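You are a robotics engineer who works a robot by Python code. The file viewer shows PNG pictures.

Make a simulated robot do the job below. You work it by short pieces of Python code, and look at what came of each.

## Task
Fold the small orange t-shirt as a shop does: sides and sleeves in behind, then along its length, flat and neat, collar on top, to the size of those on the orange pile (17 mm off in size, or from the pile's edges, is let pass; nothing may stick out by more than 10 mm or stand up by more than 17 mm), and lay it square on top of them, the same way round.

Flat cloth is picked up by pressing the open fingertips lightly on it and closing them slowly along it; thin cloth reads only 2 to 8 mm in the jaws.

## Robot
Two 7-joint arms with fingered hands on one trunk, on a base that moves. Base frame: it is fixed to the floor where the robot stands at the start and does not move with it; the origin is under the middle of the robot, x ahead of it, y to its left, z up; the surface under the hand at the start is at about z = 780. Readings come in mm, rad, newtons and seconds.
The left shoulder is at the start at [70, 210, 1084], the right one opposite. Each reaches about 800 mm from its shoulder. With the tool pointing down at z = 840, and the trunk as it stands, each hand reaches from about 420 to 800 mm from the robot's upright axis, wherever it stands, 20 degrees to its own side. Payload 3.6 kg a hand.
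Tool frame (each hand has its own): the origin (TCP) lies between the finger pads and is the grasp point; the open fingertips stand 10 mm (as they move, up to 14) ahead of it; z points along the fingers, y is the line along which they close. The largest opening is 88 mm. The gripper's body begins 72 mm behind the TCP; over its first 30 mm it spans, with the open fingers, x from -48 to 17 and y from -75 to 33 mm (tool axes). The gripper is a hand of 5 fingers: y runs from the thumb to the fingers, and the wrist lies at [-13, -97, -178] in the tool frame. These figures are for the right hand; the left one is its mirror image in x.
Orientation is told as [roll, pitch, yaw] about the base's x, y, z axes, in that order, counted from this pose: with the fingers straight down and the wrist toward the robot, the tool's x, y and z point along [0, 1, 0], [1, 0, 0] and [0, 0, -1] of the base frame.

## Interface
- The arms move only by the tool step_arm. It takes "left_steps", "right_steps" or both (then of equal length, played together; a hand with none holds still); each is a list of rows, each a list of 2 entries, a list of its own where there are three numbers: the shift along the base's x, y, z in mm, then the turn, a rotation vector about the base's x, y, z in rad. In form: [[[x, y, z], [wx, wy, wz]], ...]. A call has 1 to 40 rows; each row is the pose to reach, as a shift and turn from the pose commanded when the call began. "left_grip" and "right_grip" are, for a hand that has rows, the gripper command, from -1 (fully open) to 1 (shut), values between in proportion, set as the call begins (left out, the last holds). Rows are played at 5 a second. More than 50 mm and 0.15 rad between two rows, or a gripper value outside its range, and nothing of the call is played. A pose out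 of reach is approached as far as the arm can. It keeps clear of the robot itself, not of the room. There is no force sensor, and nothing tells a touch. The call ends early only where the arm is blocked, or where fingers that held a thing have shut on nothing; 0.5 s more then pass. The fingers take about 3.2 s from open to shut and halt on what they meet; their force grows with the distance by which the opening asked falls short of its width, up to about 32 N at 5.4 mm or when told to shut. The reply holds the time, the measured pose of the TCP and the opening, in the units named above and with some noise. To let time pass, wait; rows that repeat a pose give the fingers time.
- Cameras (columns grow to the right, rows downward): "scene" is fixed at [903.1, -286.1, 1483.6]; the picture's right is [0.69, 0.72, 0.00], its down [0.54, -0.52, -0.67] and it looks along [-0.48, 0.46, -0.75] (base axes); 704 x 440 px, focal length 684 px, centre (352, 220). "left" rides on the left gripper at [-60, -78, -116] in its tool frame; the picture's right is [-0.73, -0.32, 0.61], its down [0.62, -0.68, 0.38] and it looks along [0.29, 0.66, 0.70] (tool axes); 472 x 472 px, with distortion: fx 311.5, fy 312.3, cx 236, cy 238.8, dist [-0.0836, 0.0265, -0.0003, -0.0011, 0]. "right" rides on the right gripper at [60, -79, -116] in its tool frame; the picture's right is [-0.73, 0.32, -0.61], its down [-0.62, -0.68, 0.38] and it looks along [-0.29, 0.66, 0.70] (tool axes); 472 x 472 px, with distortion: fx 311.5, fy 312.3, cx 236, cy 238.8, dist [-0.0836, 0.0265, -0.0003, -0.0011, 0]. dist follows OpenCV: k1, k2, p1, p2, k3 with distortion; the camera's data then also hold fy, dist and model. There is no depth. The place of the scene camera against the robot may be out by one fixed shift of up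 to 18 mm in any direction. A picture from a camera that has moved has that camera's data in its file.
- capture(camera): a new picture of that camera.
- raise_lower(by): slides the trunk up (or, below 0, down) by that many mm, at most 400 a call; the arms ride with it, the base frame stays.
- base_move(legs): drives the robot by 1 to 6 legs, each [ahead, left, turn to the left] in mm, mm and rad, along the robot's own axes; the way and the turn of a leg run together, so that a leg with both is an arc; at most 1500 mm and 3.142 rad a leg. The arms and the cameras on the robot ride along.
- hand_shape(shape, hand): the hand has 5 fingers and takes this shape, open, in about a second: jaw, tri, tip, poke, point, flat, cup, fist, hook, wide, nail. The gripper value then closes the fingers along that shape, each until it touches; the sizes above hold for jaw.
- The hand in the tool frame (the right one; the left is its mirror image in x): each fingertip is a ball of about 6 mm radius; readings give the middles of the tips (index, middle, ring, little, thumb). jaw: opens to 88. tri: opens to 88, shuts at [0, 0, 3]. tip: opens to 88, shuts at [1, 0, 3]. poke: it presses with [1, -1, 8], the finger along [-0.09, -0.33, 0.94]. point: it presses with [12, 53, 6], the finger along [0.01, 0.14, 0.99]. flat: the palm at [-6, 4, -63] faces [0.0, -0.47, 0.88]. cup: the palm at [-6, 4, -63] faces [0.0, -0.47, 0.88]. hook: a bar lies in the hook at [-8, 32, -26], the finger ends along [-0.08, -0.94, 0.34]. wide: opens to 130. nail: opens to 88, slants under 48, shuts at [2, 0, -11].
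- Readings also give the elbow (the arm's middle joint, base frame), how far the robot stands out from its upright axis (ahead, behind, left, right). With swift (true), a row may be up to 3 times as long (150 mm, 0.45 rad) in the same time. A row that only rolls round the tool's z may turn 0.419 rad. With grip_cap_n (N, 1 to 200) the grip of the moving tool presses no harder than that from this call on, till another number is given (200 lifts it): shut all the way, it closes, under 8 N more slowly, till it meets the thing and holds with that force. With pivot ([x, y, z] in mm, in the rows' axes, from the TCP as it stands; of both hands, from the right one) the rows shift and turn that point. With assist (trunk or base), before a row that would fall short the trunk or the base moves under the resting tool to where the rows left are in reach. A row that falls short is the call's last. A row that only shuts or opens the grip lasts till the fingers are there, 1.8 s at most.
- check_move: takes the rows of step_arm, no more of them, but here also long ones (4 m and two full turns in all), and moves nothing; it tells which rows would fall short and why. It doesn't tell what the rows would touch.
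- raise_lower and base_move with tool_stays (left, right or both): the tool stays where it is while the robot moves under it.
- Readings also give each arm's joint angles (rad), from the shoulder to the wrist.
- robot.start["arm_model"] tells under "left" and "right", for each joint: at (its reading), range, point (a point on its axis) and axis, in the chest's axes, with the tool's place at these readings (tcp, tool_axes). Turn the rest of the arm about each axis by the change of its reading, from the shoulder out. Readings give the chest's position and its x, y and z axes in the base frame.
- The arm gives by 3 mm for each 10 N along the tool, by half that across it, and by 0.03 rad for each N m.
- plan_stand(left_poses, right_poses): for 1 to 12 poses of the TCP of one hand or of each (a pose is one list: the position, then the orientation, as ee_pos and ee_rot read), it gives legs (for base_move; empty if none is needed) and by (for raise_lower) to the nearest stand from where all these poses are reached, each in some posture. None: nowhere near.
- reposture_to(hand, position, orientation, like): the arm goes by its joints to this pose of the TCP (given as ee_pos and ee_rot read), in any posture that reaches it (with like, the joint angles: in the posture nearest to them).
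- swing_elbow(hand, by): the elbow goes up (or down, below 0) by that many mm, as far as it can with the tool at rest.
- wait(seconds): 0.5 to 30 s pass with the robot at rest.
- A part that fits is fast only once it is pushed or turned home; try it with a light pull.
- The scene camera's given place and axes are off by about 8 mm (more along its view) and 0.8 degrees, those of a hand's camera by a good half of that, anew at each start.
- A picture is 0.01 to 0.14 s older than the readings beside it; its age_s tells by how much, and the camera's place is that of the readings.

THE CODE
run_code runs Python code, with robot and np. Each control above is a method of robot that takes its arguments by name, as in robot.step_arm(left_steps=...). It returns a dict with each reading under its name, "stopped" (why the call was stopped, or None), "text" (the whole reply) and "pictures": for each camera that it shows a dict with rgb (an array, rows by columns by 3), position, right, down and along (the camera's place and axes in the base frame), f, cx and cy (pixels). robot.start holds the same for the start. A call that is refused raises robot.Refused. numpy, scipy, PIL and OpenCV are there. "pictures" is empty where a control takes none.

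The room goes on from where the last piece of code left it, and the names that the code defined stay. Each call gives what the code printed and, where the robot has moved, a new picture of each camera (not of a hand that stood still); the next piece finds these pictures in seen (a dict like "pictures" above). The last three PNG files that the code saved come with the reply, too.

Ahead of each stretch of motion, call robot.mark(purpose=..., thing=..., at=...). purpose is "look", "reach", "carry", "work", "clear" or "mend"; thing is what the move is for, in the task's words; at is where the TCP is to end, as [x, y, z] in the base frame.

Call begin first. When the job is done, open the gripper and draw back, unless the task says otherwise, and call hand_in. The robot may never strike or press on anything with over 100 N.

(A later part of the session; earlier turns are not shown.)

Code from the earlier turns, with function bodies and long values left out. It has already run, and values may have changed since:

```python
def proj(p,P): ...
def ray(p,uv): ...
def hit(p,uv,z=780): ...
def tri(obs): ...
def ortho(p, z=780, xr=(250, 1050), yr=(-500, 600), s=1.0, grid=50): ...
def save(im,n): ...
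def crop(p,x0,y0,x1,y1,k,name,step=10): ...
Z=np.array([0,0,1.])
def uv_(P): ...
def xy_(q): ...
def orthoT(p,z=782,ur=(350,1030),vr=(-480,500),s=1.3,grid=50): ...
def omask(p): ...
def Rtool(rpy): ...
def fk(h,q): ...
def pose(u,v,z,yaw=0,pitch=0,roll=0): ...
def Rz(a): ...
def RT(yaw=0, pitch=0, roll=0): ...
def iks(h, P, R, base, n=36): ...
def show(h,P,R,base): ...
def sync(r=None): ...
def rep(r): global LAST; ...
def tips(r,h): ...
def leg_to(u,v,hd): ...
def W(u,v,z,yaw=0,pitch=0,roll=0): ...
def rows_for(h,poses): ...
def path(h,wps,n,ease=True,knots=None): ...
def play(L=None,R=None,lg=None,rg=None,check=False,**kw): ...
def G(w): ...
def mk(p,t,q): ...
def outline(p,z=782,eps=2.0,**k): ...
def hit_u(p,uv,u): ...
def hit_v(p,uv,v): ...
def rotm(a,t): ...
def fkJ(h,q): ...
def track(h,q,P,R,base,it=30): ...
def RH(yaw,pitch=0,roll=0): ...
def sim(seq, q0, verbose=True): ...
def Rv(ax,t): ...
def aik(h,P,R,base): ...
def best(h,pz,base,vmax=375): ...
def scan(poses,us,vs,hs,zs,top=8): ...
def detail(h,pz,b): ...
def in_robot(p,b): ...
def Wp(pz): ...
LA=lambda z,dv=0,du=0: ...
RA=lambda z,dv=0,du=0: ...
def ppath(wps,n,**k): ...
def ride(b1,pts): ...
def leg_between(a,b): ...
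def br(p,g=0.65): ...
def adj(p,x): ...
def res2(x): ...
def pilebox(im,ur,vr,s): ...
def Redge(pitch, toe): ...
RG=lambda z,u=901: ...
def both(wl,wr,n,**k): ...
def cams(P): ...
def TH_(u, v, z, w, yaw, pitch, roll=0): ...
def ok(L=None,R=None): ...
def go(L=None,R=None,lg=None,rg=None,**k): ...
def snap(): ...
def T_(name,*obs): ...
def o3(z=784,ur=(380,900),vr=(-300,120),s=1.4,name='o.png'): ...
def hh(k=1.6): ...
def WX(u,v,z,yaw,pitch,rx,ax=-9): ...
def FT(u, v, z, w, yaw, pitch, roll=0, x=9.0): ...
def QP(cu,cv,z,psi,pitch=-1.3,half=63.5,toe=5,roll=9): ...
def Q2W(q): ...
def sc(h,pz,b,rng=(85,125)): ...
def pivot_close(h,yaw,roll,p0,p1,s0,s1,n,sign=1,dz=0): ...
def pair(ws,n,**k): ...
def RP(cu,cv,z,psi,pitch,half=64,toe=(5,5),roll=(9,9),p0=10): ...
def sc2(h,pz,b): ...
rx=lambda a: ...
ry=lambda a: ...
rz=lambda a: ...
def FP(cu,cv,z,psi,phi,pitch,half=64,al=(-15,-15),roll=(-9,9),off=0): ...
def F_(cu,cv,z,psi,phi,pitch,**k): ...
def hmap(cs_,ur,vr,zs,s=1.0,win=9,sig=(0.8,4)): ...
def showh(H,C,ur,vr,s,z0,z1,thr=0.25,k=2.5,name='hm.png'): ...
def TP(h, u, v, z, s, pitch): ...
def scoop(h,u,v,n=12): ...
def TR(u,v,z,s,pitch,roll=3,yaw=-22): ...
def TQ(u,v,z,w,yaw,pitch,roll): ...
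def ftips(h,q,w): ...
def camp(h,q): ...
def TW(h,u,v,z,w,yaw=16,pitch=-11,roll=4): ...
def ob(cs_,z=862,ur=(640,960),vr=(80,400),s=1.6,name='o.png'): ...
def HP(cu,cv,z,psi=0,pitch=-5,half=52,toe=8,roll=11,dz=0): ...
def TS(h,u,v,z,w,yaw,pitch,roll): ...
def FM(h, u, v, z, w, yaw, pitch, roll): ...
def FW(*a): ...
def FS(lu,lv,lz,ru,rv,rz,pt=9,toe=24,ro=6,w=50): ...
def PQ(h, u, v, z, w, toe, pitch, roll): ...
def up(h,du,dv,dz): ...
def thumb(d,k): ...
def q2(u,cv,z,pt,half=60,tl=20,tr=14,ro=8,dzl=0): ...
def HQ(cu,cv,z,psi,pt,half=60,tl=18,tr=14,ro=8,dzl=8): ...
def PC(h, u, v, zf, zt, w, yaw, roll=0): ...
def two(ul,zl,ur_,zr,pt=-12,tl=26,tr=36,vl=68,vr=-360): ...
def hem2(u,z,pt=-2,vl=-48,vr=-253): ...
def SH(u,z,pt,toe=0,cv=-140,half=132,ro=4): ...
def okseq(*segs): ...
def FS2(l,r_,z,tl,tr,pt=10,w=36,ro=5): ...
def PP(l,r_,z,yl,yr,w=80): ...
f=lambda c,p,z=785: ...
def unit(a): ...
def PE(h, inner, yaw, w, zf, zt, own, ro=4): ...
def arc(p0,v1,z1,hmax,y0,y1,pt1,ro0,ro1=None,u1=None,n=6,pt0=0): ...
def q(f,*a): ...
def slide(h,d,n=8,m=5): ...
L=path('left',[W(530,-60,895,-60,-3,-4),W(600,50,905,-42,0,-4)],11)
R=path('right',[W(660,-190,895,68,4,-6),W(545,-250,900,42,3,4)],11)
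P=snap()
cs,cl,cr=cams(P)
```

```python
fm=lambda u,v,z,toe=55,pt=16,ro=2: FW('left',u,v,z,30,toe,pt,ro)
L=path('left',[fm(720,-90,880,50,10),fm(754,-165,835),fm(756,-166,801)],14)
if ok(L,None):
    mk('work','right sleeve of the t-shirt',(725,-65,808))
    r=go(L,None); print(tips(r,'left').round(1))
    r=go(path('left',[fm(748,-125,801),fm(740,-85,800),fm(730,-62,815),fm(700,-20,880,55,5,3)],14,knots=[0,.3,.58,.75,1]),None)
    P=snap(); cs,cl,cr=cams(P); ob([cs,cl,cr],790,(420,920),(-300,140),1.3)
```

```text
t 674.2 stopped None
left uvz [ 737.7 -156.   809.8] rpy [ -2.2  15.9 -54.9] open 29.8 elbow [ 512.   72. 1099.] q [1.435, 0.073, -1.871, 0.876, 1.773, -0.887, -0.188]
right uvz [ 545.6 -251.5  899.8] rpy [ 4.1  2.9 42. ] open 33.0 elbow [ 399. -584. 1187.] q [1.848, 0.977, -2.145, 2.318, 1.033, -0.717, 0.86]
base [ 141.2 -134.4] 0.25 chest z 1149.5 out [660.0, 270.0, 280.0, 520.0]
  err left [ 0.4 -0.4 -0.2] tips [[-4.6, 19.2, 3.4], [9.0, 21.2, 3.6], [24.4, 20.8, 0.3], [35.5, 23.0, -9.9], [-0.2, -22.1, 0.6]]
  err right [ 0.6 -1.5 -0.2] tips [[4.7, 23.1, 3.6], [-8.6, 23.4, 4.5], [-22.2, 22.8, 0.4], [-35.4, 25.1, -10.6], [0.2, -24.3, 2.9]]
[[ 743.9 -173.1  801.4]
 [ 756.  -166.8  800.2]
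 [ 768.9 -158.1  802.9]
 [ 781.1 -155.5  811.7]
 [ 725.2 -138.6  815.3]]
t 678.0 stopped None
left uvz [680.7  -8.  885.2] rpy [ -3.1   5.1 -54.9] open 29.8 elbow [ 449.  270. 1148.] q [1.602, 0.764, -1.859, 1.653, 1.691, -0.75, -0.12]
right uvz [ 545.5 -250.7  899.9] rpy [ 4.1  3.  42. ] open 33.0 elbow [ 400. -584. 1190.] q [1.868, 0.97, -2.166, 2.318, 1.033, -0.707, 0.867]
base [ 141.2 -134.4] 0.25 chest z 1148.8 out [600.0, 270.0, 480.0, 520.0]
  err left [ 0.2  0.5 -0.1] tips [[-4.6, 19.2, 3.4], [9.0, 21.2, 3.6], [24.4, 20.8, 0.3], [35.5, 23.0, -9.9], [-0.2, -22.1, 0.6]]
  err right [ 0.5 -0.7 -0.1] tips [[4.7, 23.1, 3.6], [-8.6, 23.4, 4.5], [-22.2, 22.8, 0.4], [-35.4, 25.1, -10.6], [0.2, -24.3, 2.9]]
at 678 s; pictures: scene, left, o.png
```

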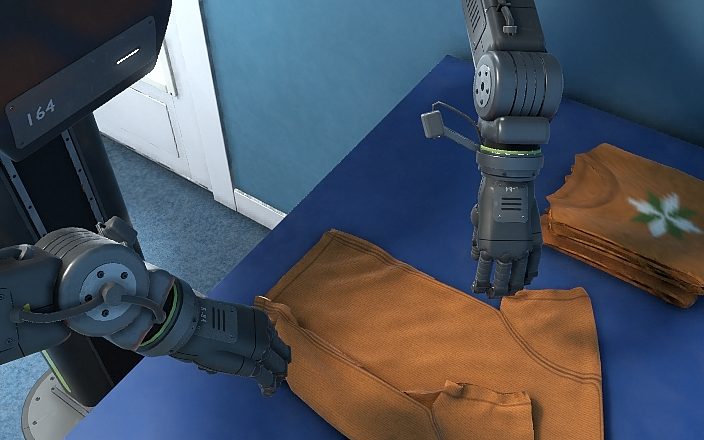

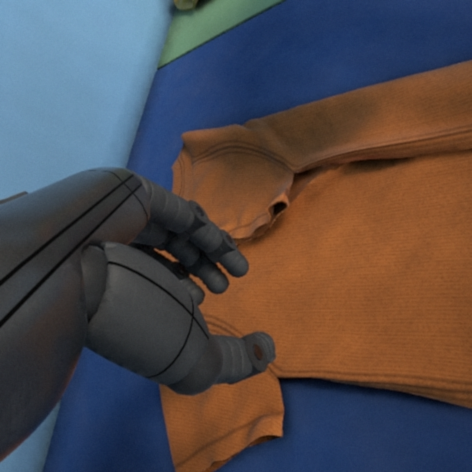

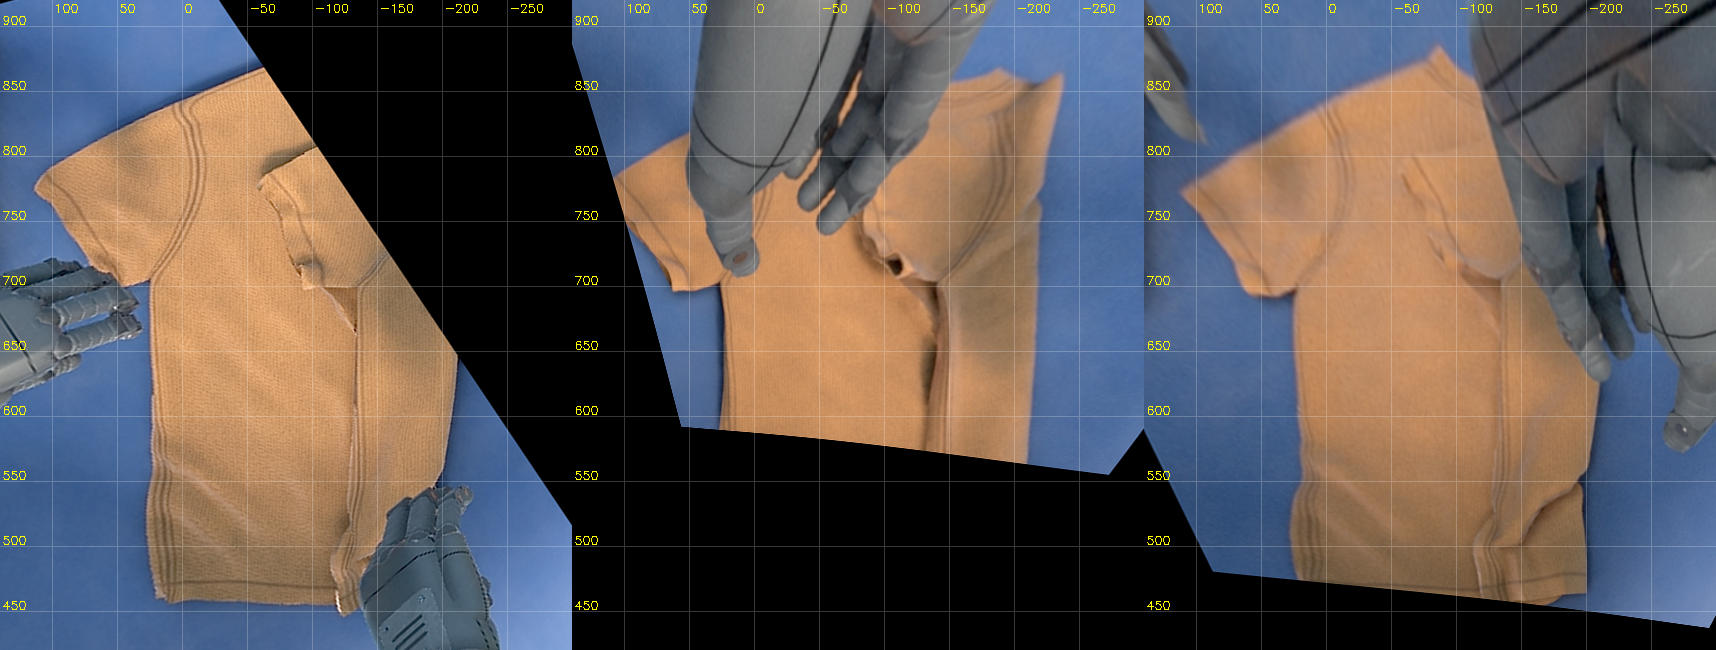

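```python
pl=PE('left',(763,57),-70,28,787.5,786.8,True); pr=PE('right',(494,-8),85,34,786.5,787.5,False)
L=path('left',[W(745,65,860,-67,0,-4),(pl[0]+Z*30,pl[1]),pl],14)
R=path('right',[W(505,-60,885,70,0,4),(pr[0]+Z*35,pr[1]),pr],14)
aL=arc((760,68,790),-137,815,80,-70,-95,22,-4,19); aR=arc((494,4,790),-60,812,22,85,85,-22,4)
if q(okseq,([[(pl[0]+Z*50,pl[1]),(pr[0]+Z*50,pr[1])],[pl,pr]],12),(list(zip(aL,aR)),14))[0]:
    mk('reach','left side of the t-shirt',(756,76,790))
    r=go(L,R,lg=G(28),rg=G(34)); print(tips(r,'left').round(1),tips(r,'right').round(1))
    r=go(slide('left',unit(-70)*11),slide('right',-unit(85)*13),lg=1,rg=1)
    mk('work','left side of the t-shirt',(760,-137,815))
    r=go(path('left',[up('left',0,-14,42)],4),path('right',[up('right',0,-8,20)],4))
    P=snap(); cs,cl,cr=cams(P); hh()
else: print('no')
```

```text
t 681.4 stopped None
left uvz [757.3  76.5 791.3] rpy [ -4.1  -1.3 -70.1] open 29.1 elbow [ 469.  213. 1059.] q [1.236, 0.552, -1.552, 0.771, 2.182, -1.028, -1.278]
right uvz [496.1  15.8 790.8] rpy [ 4.   0.9 85. ] open 33.2 elbow [ 514. -340. 1104.] q [1.468, 0.075, -2.047, 1.7, 1.237, -0.482, 0.347]
base [ 141.2 -134.4] 0.25 chest z 1149.4 out [680.0, 270.0, 410.0, 280.0]
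  err left [1.  0.4 1.5] tips [[-4.8, 18.9, 2.6], [8.4, 18.7, 2.3], [24.0, 20.7, 0.2], [35.9, 22.1, -10.5], [0.3, -20.7, 2.1]]
  err right [-0.2  0.6  1.1] tips [[4.7, 23.1, 3.6], [-8.6, 23.4, 4.5], [-22.2, 22.8, 0.4], [-35.4, 25.1, -10.6], [0.0, -23.9, 1.1]]
[[759.1  57.  789.5]
 [771.4  61.7 788.8]
 [786.8  65.2 789.9]
 [799.1  68.4 799.7]
 [750.4  96.  788.7]] [[493.1  39.2 787.2]
 [506.3  38.3 785.3]
 [520.1  36.5 788.5]
 [534.2  37.8 798.5]
 [493.9  -8.  790.1]]
t 683.6 stopped None
left uvz [761.4  66.1 791.5] rpy [ -4.1  -1.2 -70.2] open 0.0 elbow [ 473.  204. 1058.] q [1.239, 0.518, -1.548, 0.742, 2.173, -1.03, -1.269]
right uvz [495.3   3.  791.1] rpy [ 4.  1. 85.] open 0.0 elbow [ 515. -353. 1106.] q [1.473, 0.115, -2.053, 1.738, 1.218, -0.482, 0.351]
base [ 141.2 -134.4] 0.25 chest z 1149.2 out [680.0, 270.0, 400.0, 280.0]
  err left [1.3 0.4 1.7] tips [[-5.4, 3.4, 4.0], [9.3, 2.2, 3.3], [23.1, -1.9, 0.4], [36.1, -0.3, -10.6], [0.3, -6.8, 1.6]]
  err right [0.2 0.8 1.4] tips [[6.0, 2.2, 4.1], [-8.2, 2.6, 4.6], [-23.0, -1.0, 0.8], [-36.3, 0.1, -9.4], [0.0, -9.3, 2.7]]
t 685.6 stopped None
left uvz [760.8  52.  830.9] rpy [ -4.3  -1.1 -70.2] open 0.0 elbow [ 473.  220. 1084.] q [1.335, 0.578, -1.616, 0.909, 2.173, -1.005, -1.134]
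right uvz [495.7  -5.5 809.6] rpy [ 4.1  1.  85. ] open 0.0 elbow [ 515. -364. 1119.] q [1.517, 0.154, -2.033, 1.803, 1.237, -0.503, 0.36]
base [ 141.2 -134.4] 0.25 chest z 1148.2 out [680.0, 270.0, 420.0, 290.0]
  err left [ 0.8  0.3 -0.9] tips [[-6.3, 2.6, 3.5], [10.2, 1.5, 1.4], [23.1, -1.9, 0.4], [36.1, -0.3, -10.6], [-0.2, -4.6, 1.7]]
  err right [ 0.6  0.3 -0.1] tips [[4.6, 3.2, 4.1], [-10.5, 1.9, 2.6], [-23.0, -1.0, 0.8], [-36.3, 0.1, -9.4], [-0.1, -8.0, 2.5]]
at 686 s; pictures: scene, right, left, h.png
```

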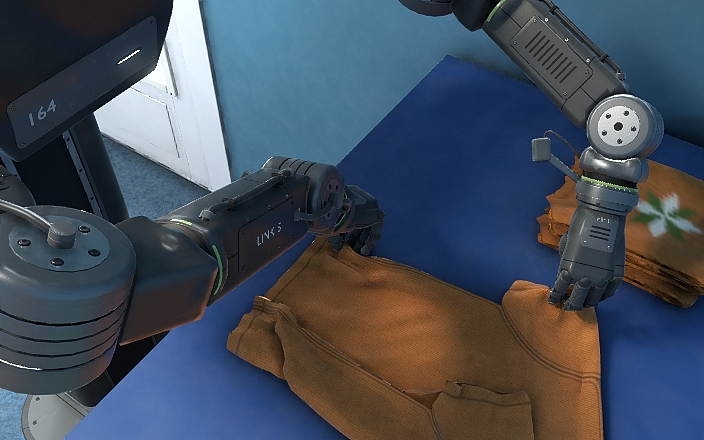

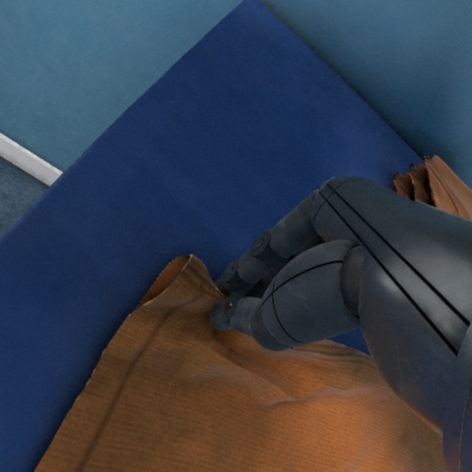

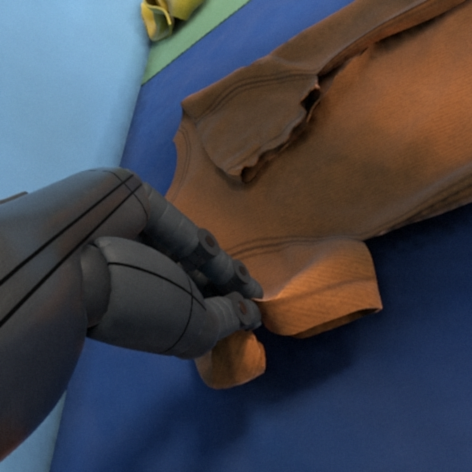

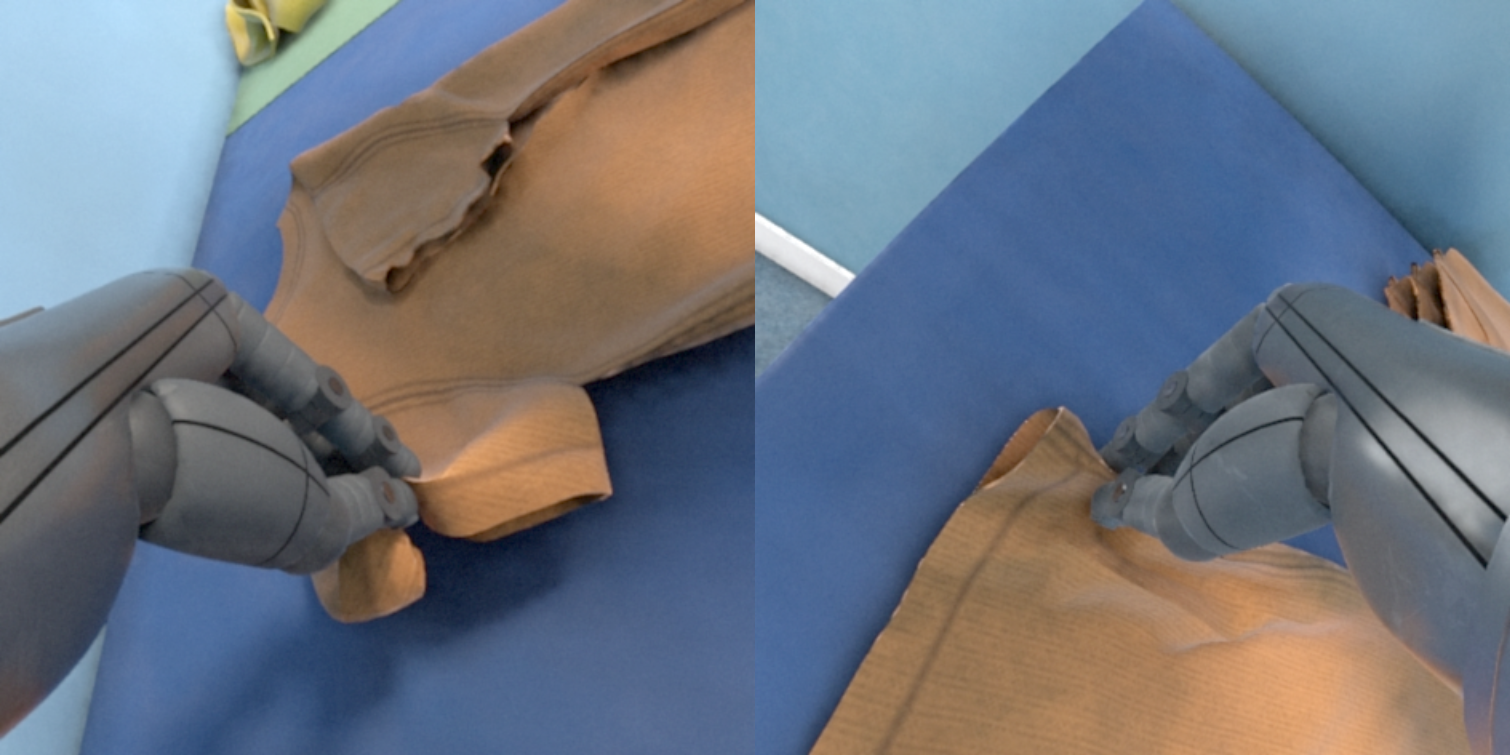

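```python
L=path('left',[W(761,12,870,-76,5,0),W(761,-55,882,-86,13,9),W(762,-118,843,-95,20,17)],14,knots=[0,.3,.62,1])
R=path('right',[W(495,-17,822,85,-5,4),W(495,-35,826,85,-13,4),W(495,-54,818,85,-20,4)],14,knots=[0,.3,.62,1])
r=go(L,R)
P=snap(); cs,cl,cr=cams(P); hh(); ob([cs,cl,cr],792,(420,920),(-260,60),1.4)
```

```text
t 689.5 stopped None
left uvz [ 763.2 -117.9  842.3] rpy [ 17.   19.9 -94.9] open 0.0 elbow [ 513.  106. 1121.] q [1.506, 0.183, -1.859, 1.03, 1.751, -0.89, -1.002]
right uvz [496.  -53.8 817.8] rpy [  4.1 -19.8  85. ] open 0.0 elbow [ 482. -469. 1079.] q [1.361, 0.508, -2.009, 1.963, 0.984, -0.169, 0.276]
base [ 141.2 -134.4] 0.25 chest z 1149.3 out [660.0, 270.0, 310.0, 410.0]
  err left [ 1.2  0.1 -0.7] tips [[-6.3, 2.6, 3.5], [10.5, 3.1, 1.8], [23.1, -1.9, 0.4], [36.1, -0.3, -10.6], [0.6, -4.3, 2.1]]
  err right [ 1.   0.2 -0.2] tips [[6.5, 4.3, 4.7], [-9.6, 1.7, 3.5], [-23.0, -1.0, 0.8], [-36.3, 0.1, -9.4], [-0.3, -7.5, 1.5]]
at 690 s; pictures: scene, right, left, h.png, o.png
```

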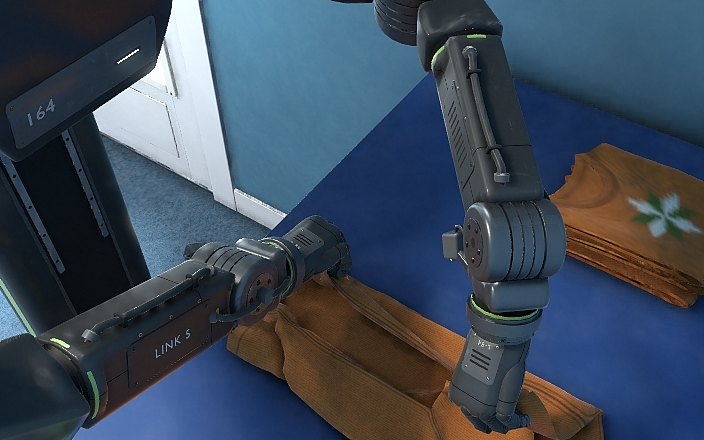

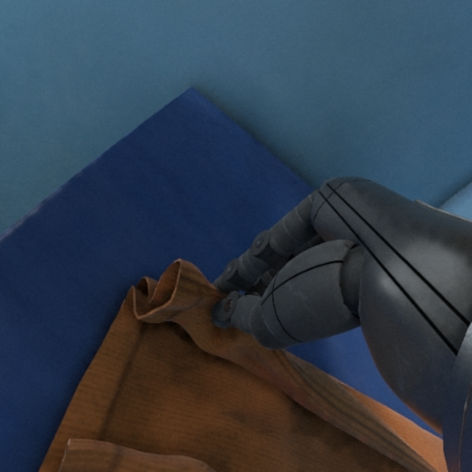

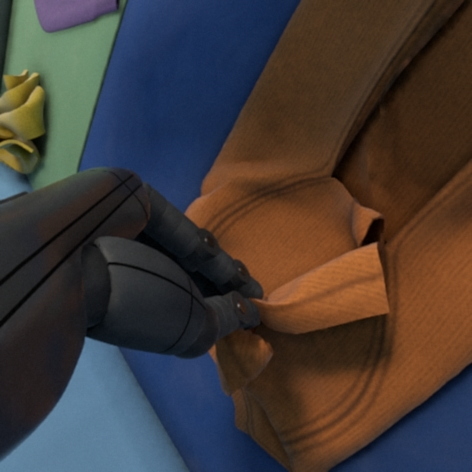

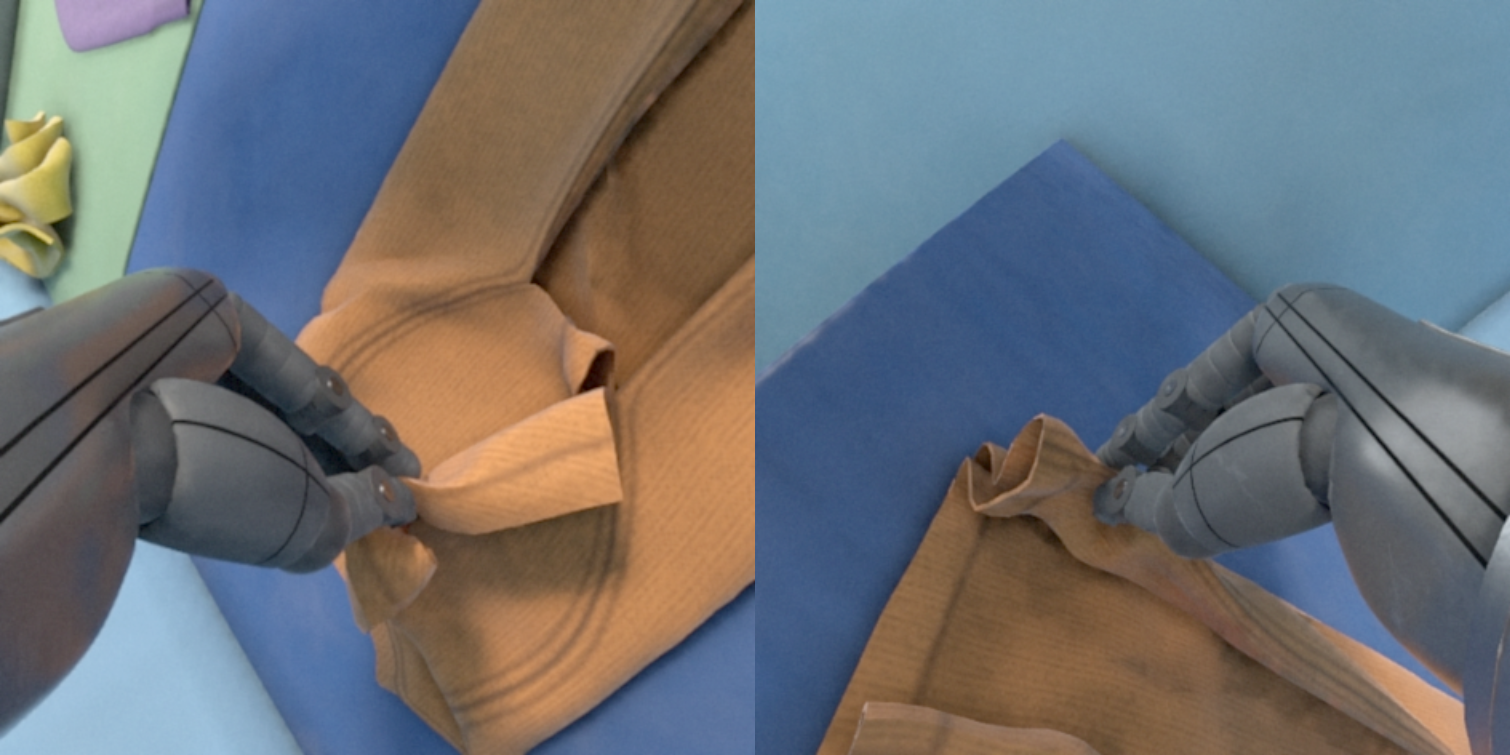

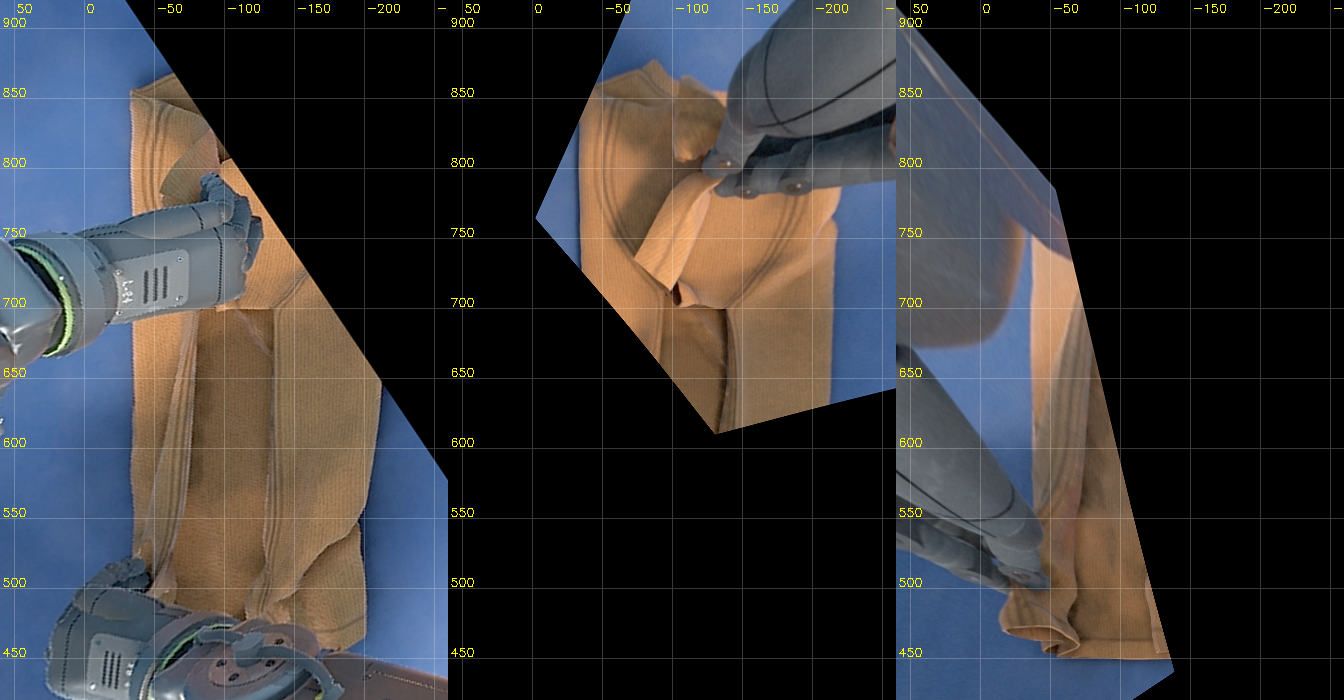

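```python
L=path('left',[W(762,-130,830,-96,22,18),W(762,-136,817,-97,23,19)],6)
R=path('right',[W(494,-68,817,85,-25,4),W(492,-80,808,85,-28,4)],6)
r=go(L,R)
P=snap(); cs,cl,cr=cams(P); hh(); ob([cs,cl,cr],792,(420,920),(-260,60),1.4)
```

```text
t 694.6 stopped None
left uvz [ 763.2 -136.   816.8] rpy [ 18.8  22.9 -96.7] open 0.0 elbow [ 513.   82. 1106.] q [1.461, 0.101, -1.883, 0.956, 1.693, -0.866, -1.014]
right uvz [492.8 -79.9 807.5] rpy [  4.1 -28.   85. ] open 0.0 elbow [ 465. -497. 1071.] q [1.326, 0.606, -2.087, 1.955, 0.941, 0.066, 0.206]
base [ 141.2 -134.4] 0.25 chest z 1149.3 out [660.0, 270.0, 290.0, 440.0]
  err left [ 1.2 -0.  -0.2] tips [[-6.3, 2.6, 3.5], [9.6, 1.8, 3.0], [23.1, -1.9, 0.4], [36.1, -0.3, -10.6], [0.6, -4.3, 2.1]]
  err right [ 0.8  0.1 -0.5] tips [[6.5, 4.3, 4.7], [-9.6, 1.7, 3.5], [-23.0, -1.0, 0.8], [-36.3, 0.1, -9.4], [-0.3, -7.5, 1.5]]
at 695 s; pictures: scene, right, left, h.png, o.png
```

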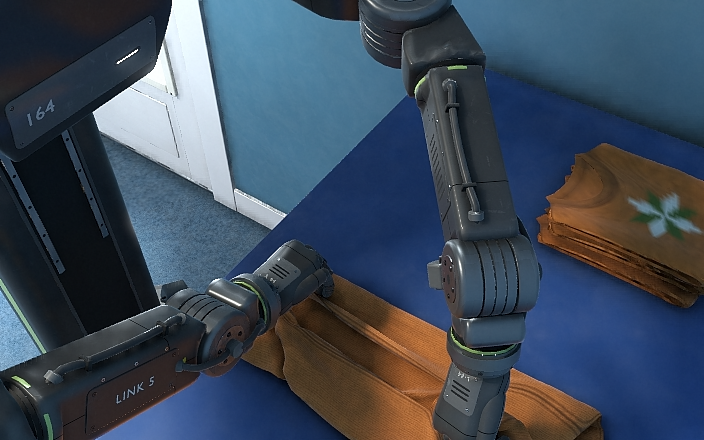

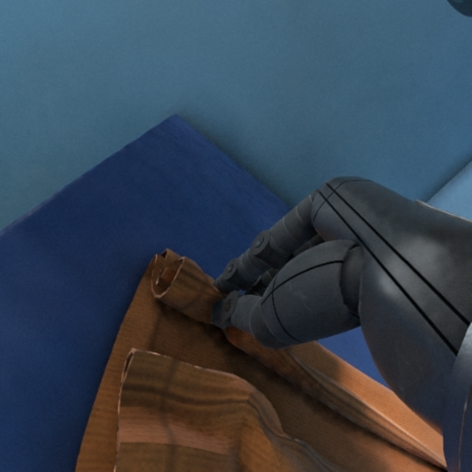

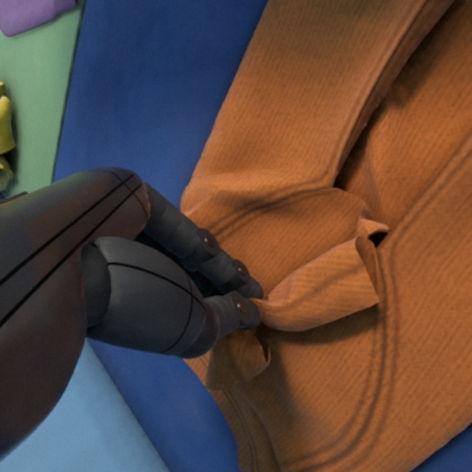

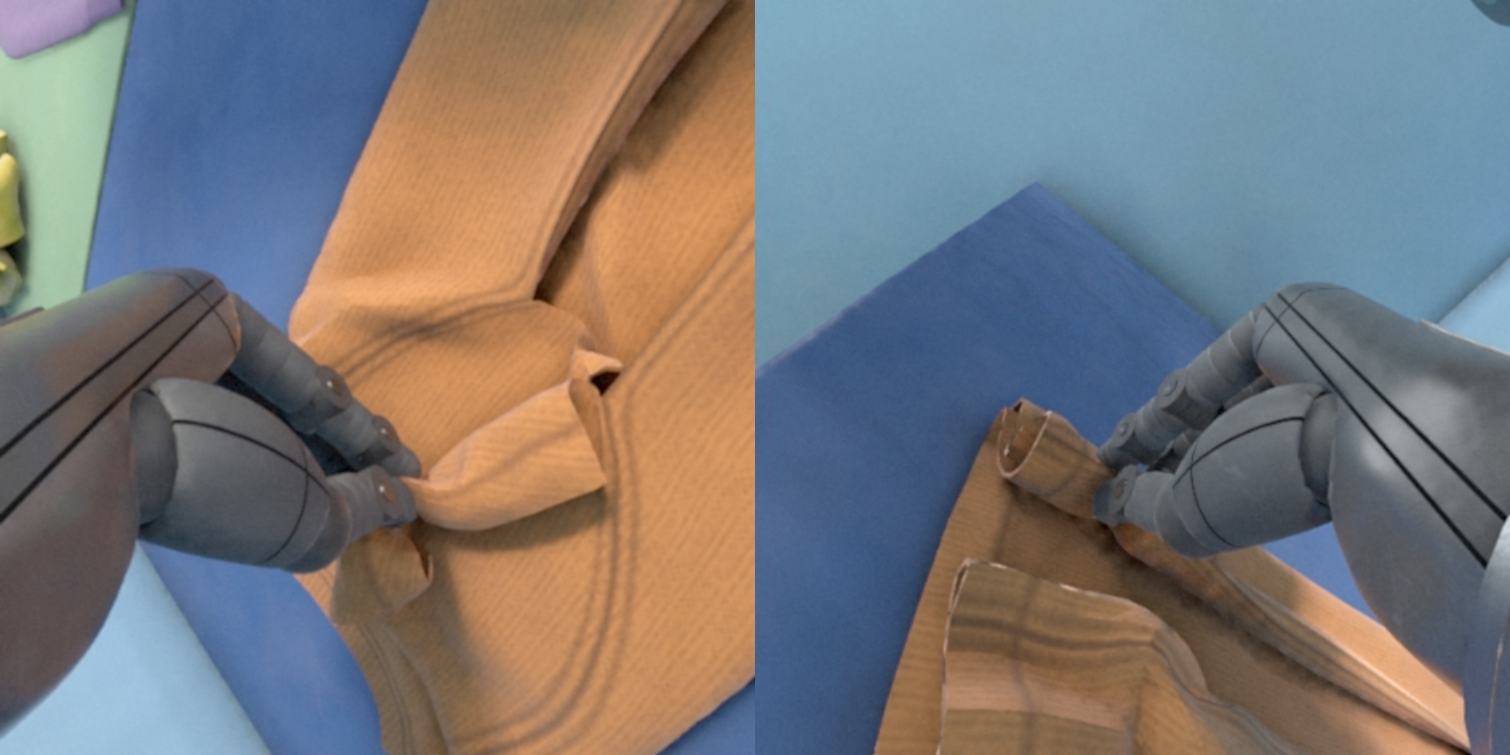

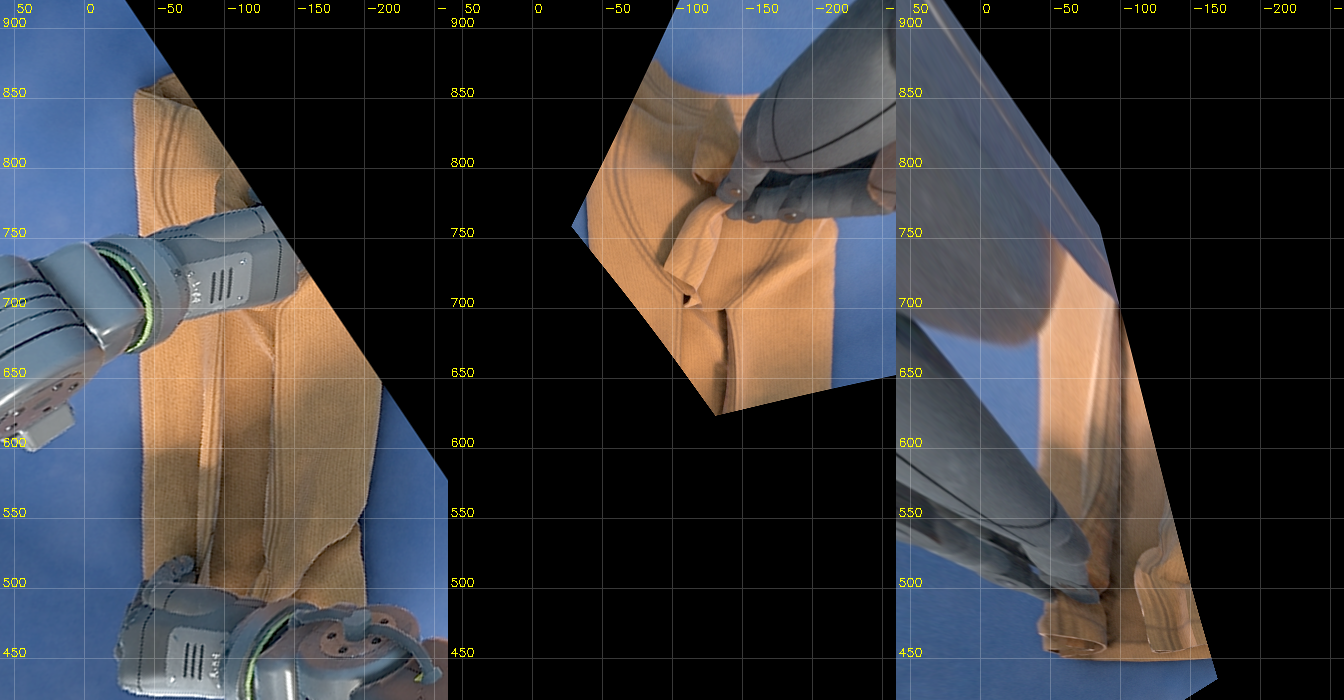

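```python
mk('clear','left side of the t-shirt',(750,-125,870))
L=path('left',[W(762,-135,822,-96,19,19),W(750,-125,870,-88,10,14)],8)
R=path('right',[W(492,-83,815,85,-21,4),W(494,-90,862,80,-10,4)],8)
r=go(L,R,lg=G(44),rg=G(44))
P=snap(); cs,cl,cr=cams(P); hh()
```

```text
t 696.9 stopped None
left uvz [ 750.9 -125.   869.3] rpy [ 13.9   9.9 -88. ] open 44.4 elbow [ 510.  137. 1130.] q [1.534, 0.286, -1.815, 1.162, 1.82, -0.826, -0.855]
right uvz [494.4 -89.7 861.5] rpy [  4.2 -10.   80.1] open 44.2 elbow [ 479. -491. 1124.] q [1.522, 0.586, -1.977, 2.145, 1.033, -0.429, 0.424]
base [ 141.2 -134.4] 0.25 chest z 1148.4 out [650.0, 270.0, 340.0, 430.0]
  err left [ 0.9 -0.  -0.7] tips [[-4.2, 28.3, 4.6], [8.7, 28.0, 2.4], [23.1, 27.7, 1.7], [35.8, 30.3, -9.8], [-0.5, -28.4, 3.1]]
  err right [ 0.4  0.3 -0.5] tips [[5.0, 28.0, 3.8], [-8.9, 28.1, 2.8], [-22.4, 28.0, -0.6], [-36.1, 29.3, -10.5], [0.5, -28.5, 2.1]]
at 697 s; pictures: scene, right, left, h.png
```

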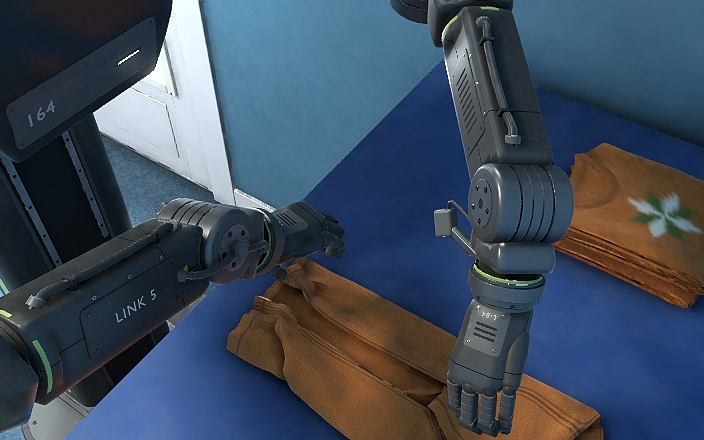

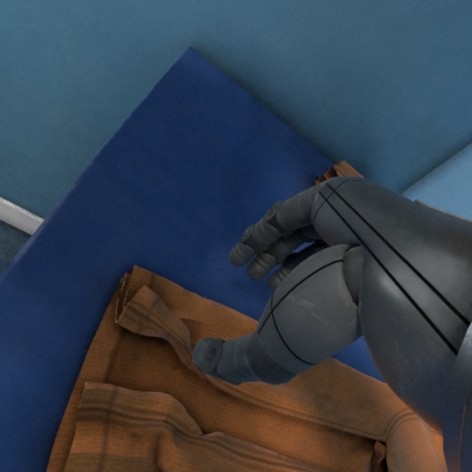

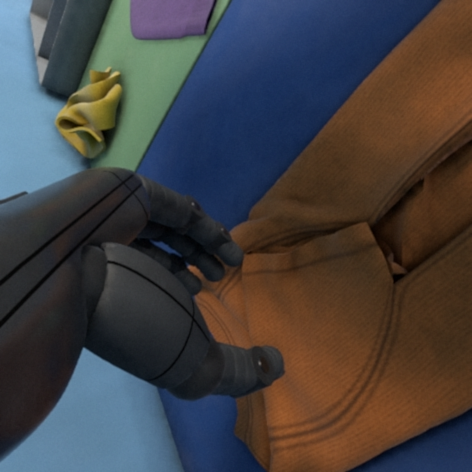

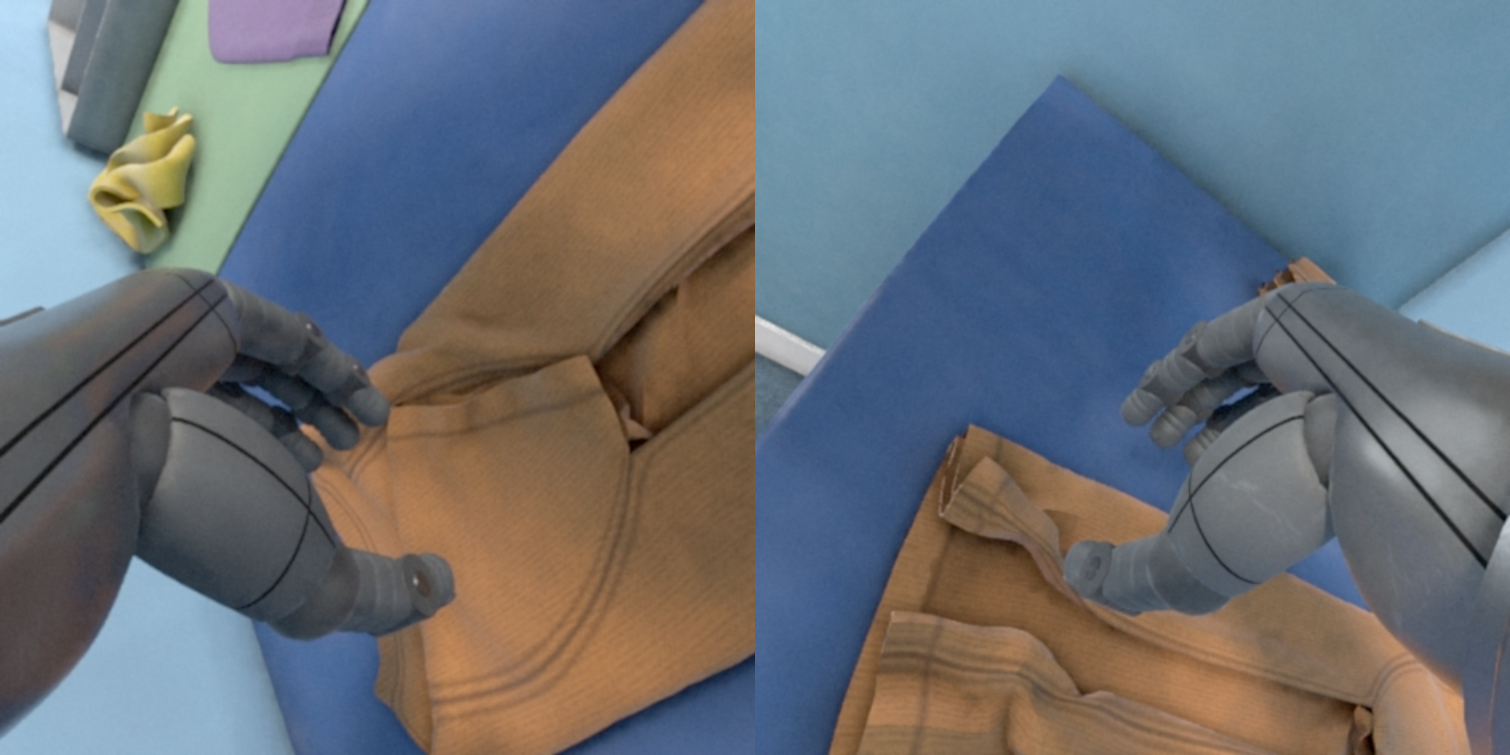

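```python
crop(br(cr),50,240,270,472,4.2,'a.png'); crop(br(cs),215,245,375,385,6,'b.png')
ob([cs,cr],795,(430,620),(-220,-20),3.5)
```

```text
at 697 s; pictures: a.png, b.png, o.png
```

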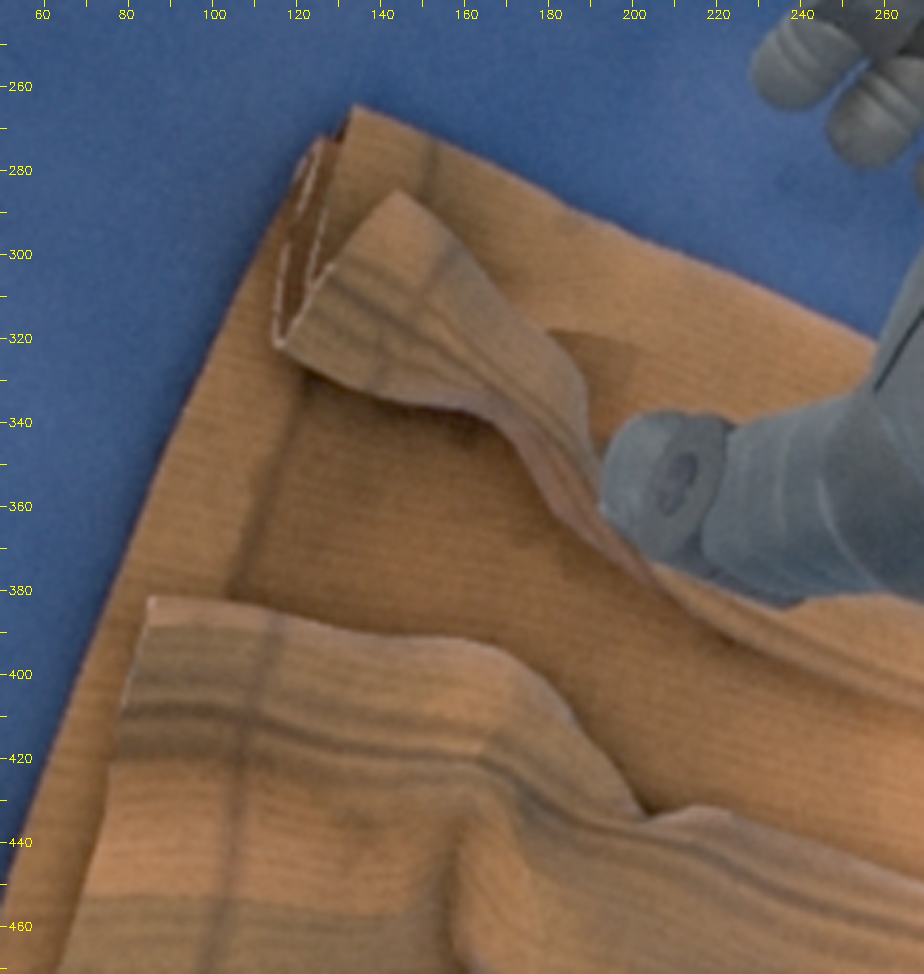

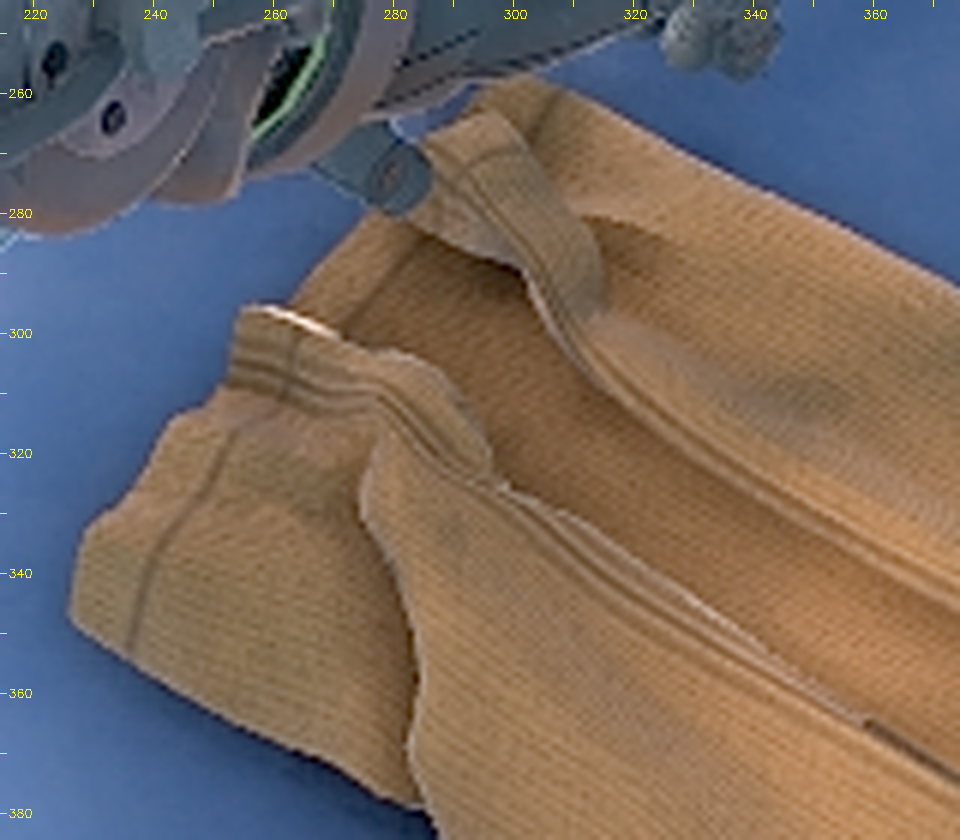

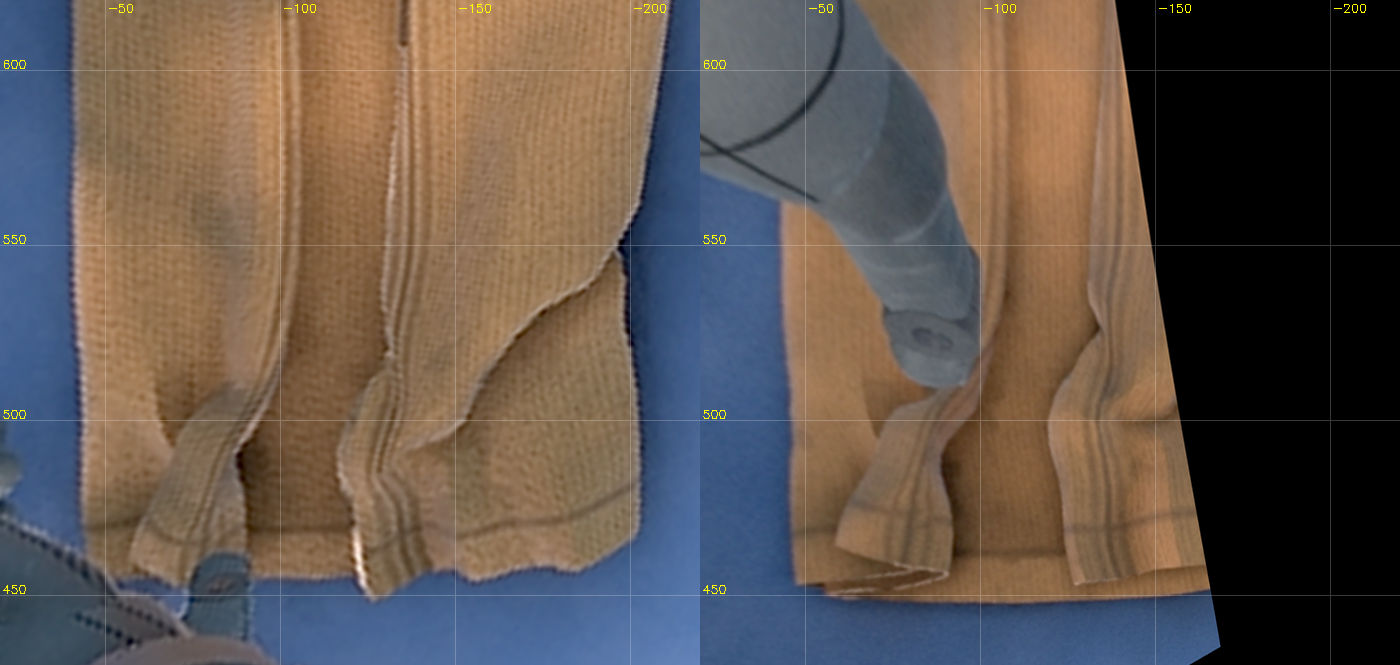

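```python
mk('reach','hem of the t-shirt',(520,-66,880))
hv=HP(525,-122,880,0,8,60)
L=path('left',[W(660,-70,900,-50,8,0),hv[0]],13)
R=path('right',[W(505,-170,880,45,0,8),hv[1]],13,knots=[0,.45,1])
r=go(L,R,lg=G(32),rg=G(32))
P=snap(); cs,cl,cr=cams(P); hh(); ob([cs,cl,cr],795,(420,920),(-260,10),1.6)
```

```text
t 700.4 stopped None
left uvz [525.4 -61.4 879.8] rpy [-11.1   8.   -8. ] open 30.9 elbow [ 445.  273. 1154.] q [1.644, 0.775, -1.991, 2.384, 0.778, -1.126, 1.77]
right uvz [ 525.2 -180.9  879.7] rpy [11.   8.   8.2] open 33.2 elbow [ 454. -527. 1106.] q [1.417, 0.731, -1.747, 2.354, 0.77, -1.29, 1.691]
base [ 141.2 -134.4] 0.25 chest z 1148.5 out [440.0, 270.0, 480.0, 460.0]
  err left [ 0.4  0.6 -0.2] tips [[-4.7, 21.1, 2.4], [8.4, 21.8, 4.3], [23.1, 23.4, 0.5], [35.7, 23.4, -10.4], [-0.3, -22.3, 2.9]]
  err right [ 0.2  1.1 -0.3] tips [[4.7, 22.4, 1.7], [-9.2, 21.6, 3.2], [-23.6, 21.4, -0.4], [-36.8, 24.8, -9.9], [0.0, -22.0, 2.0]]
at 700 s; pictures: scene, right, left, h.png, o.png
```

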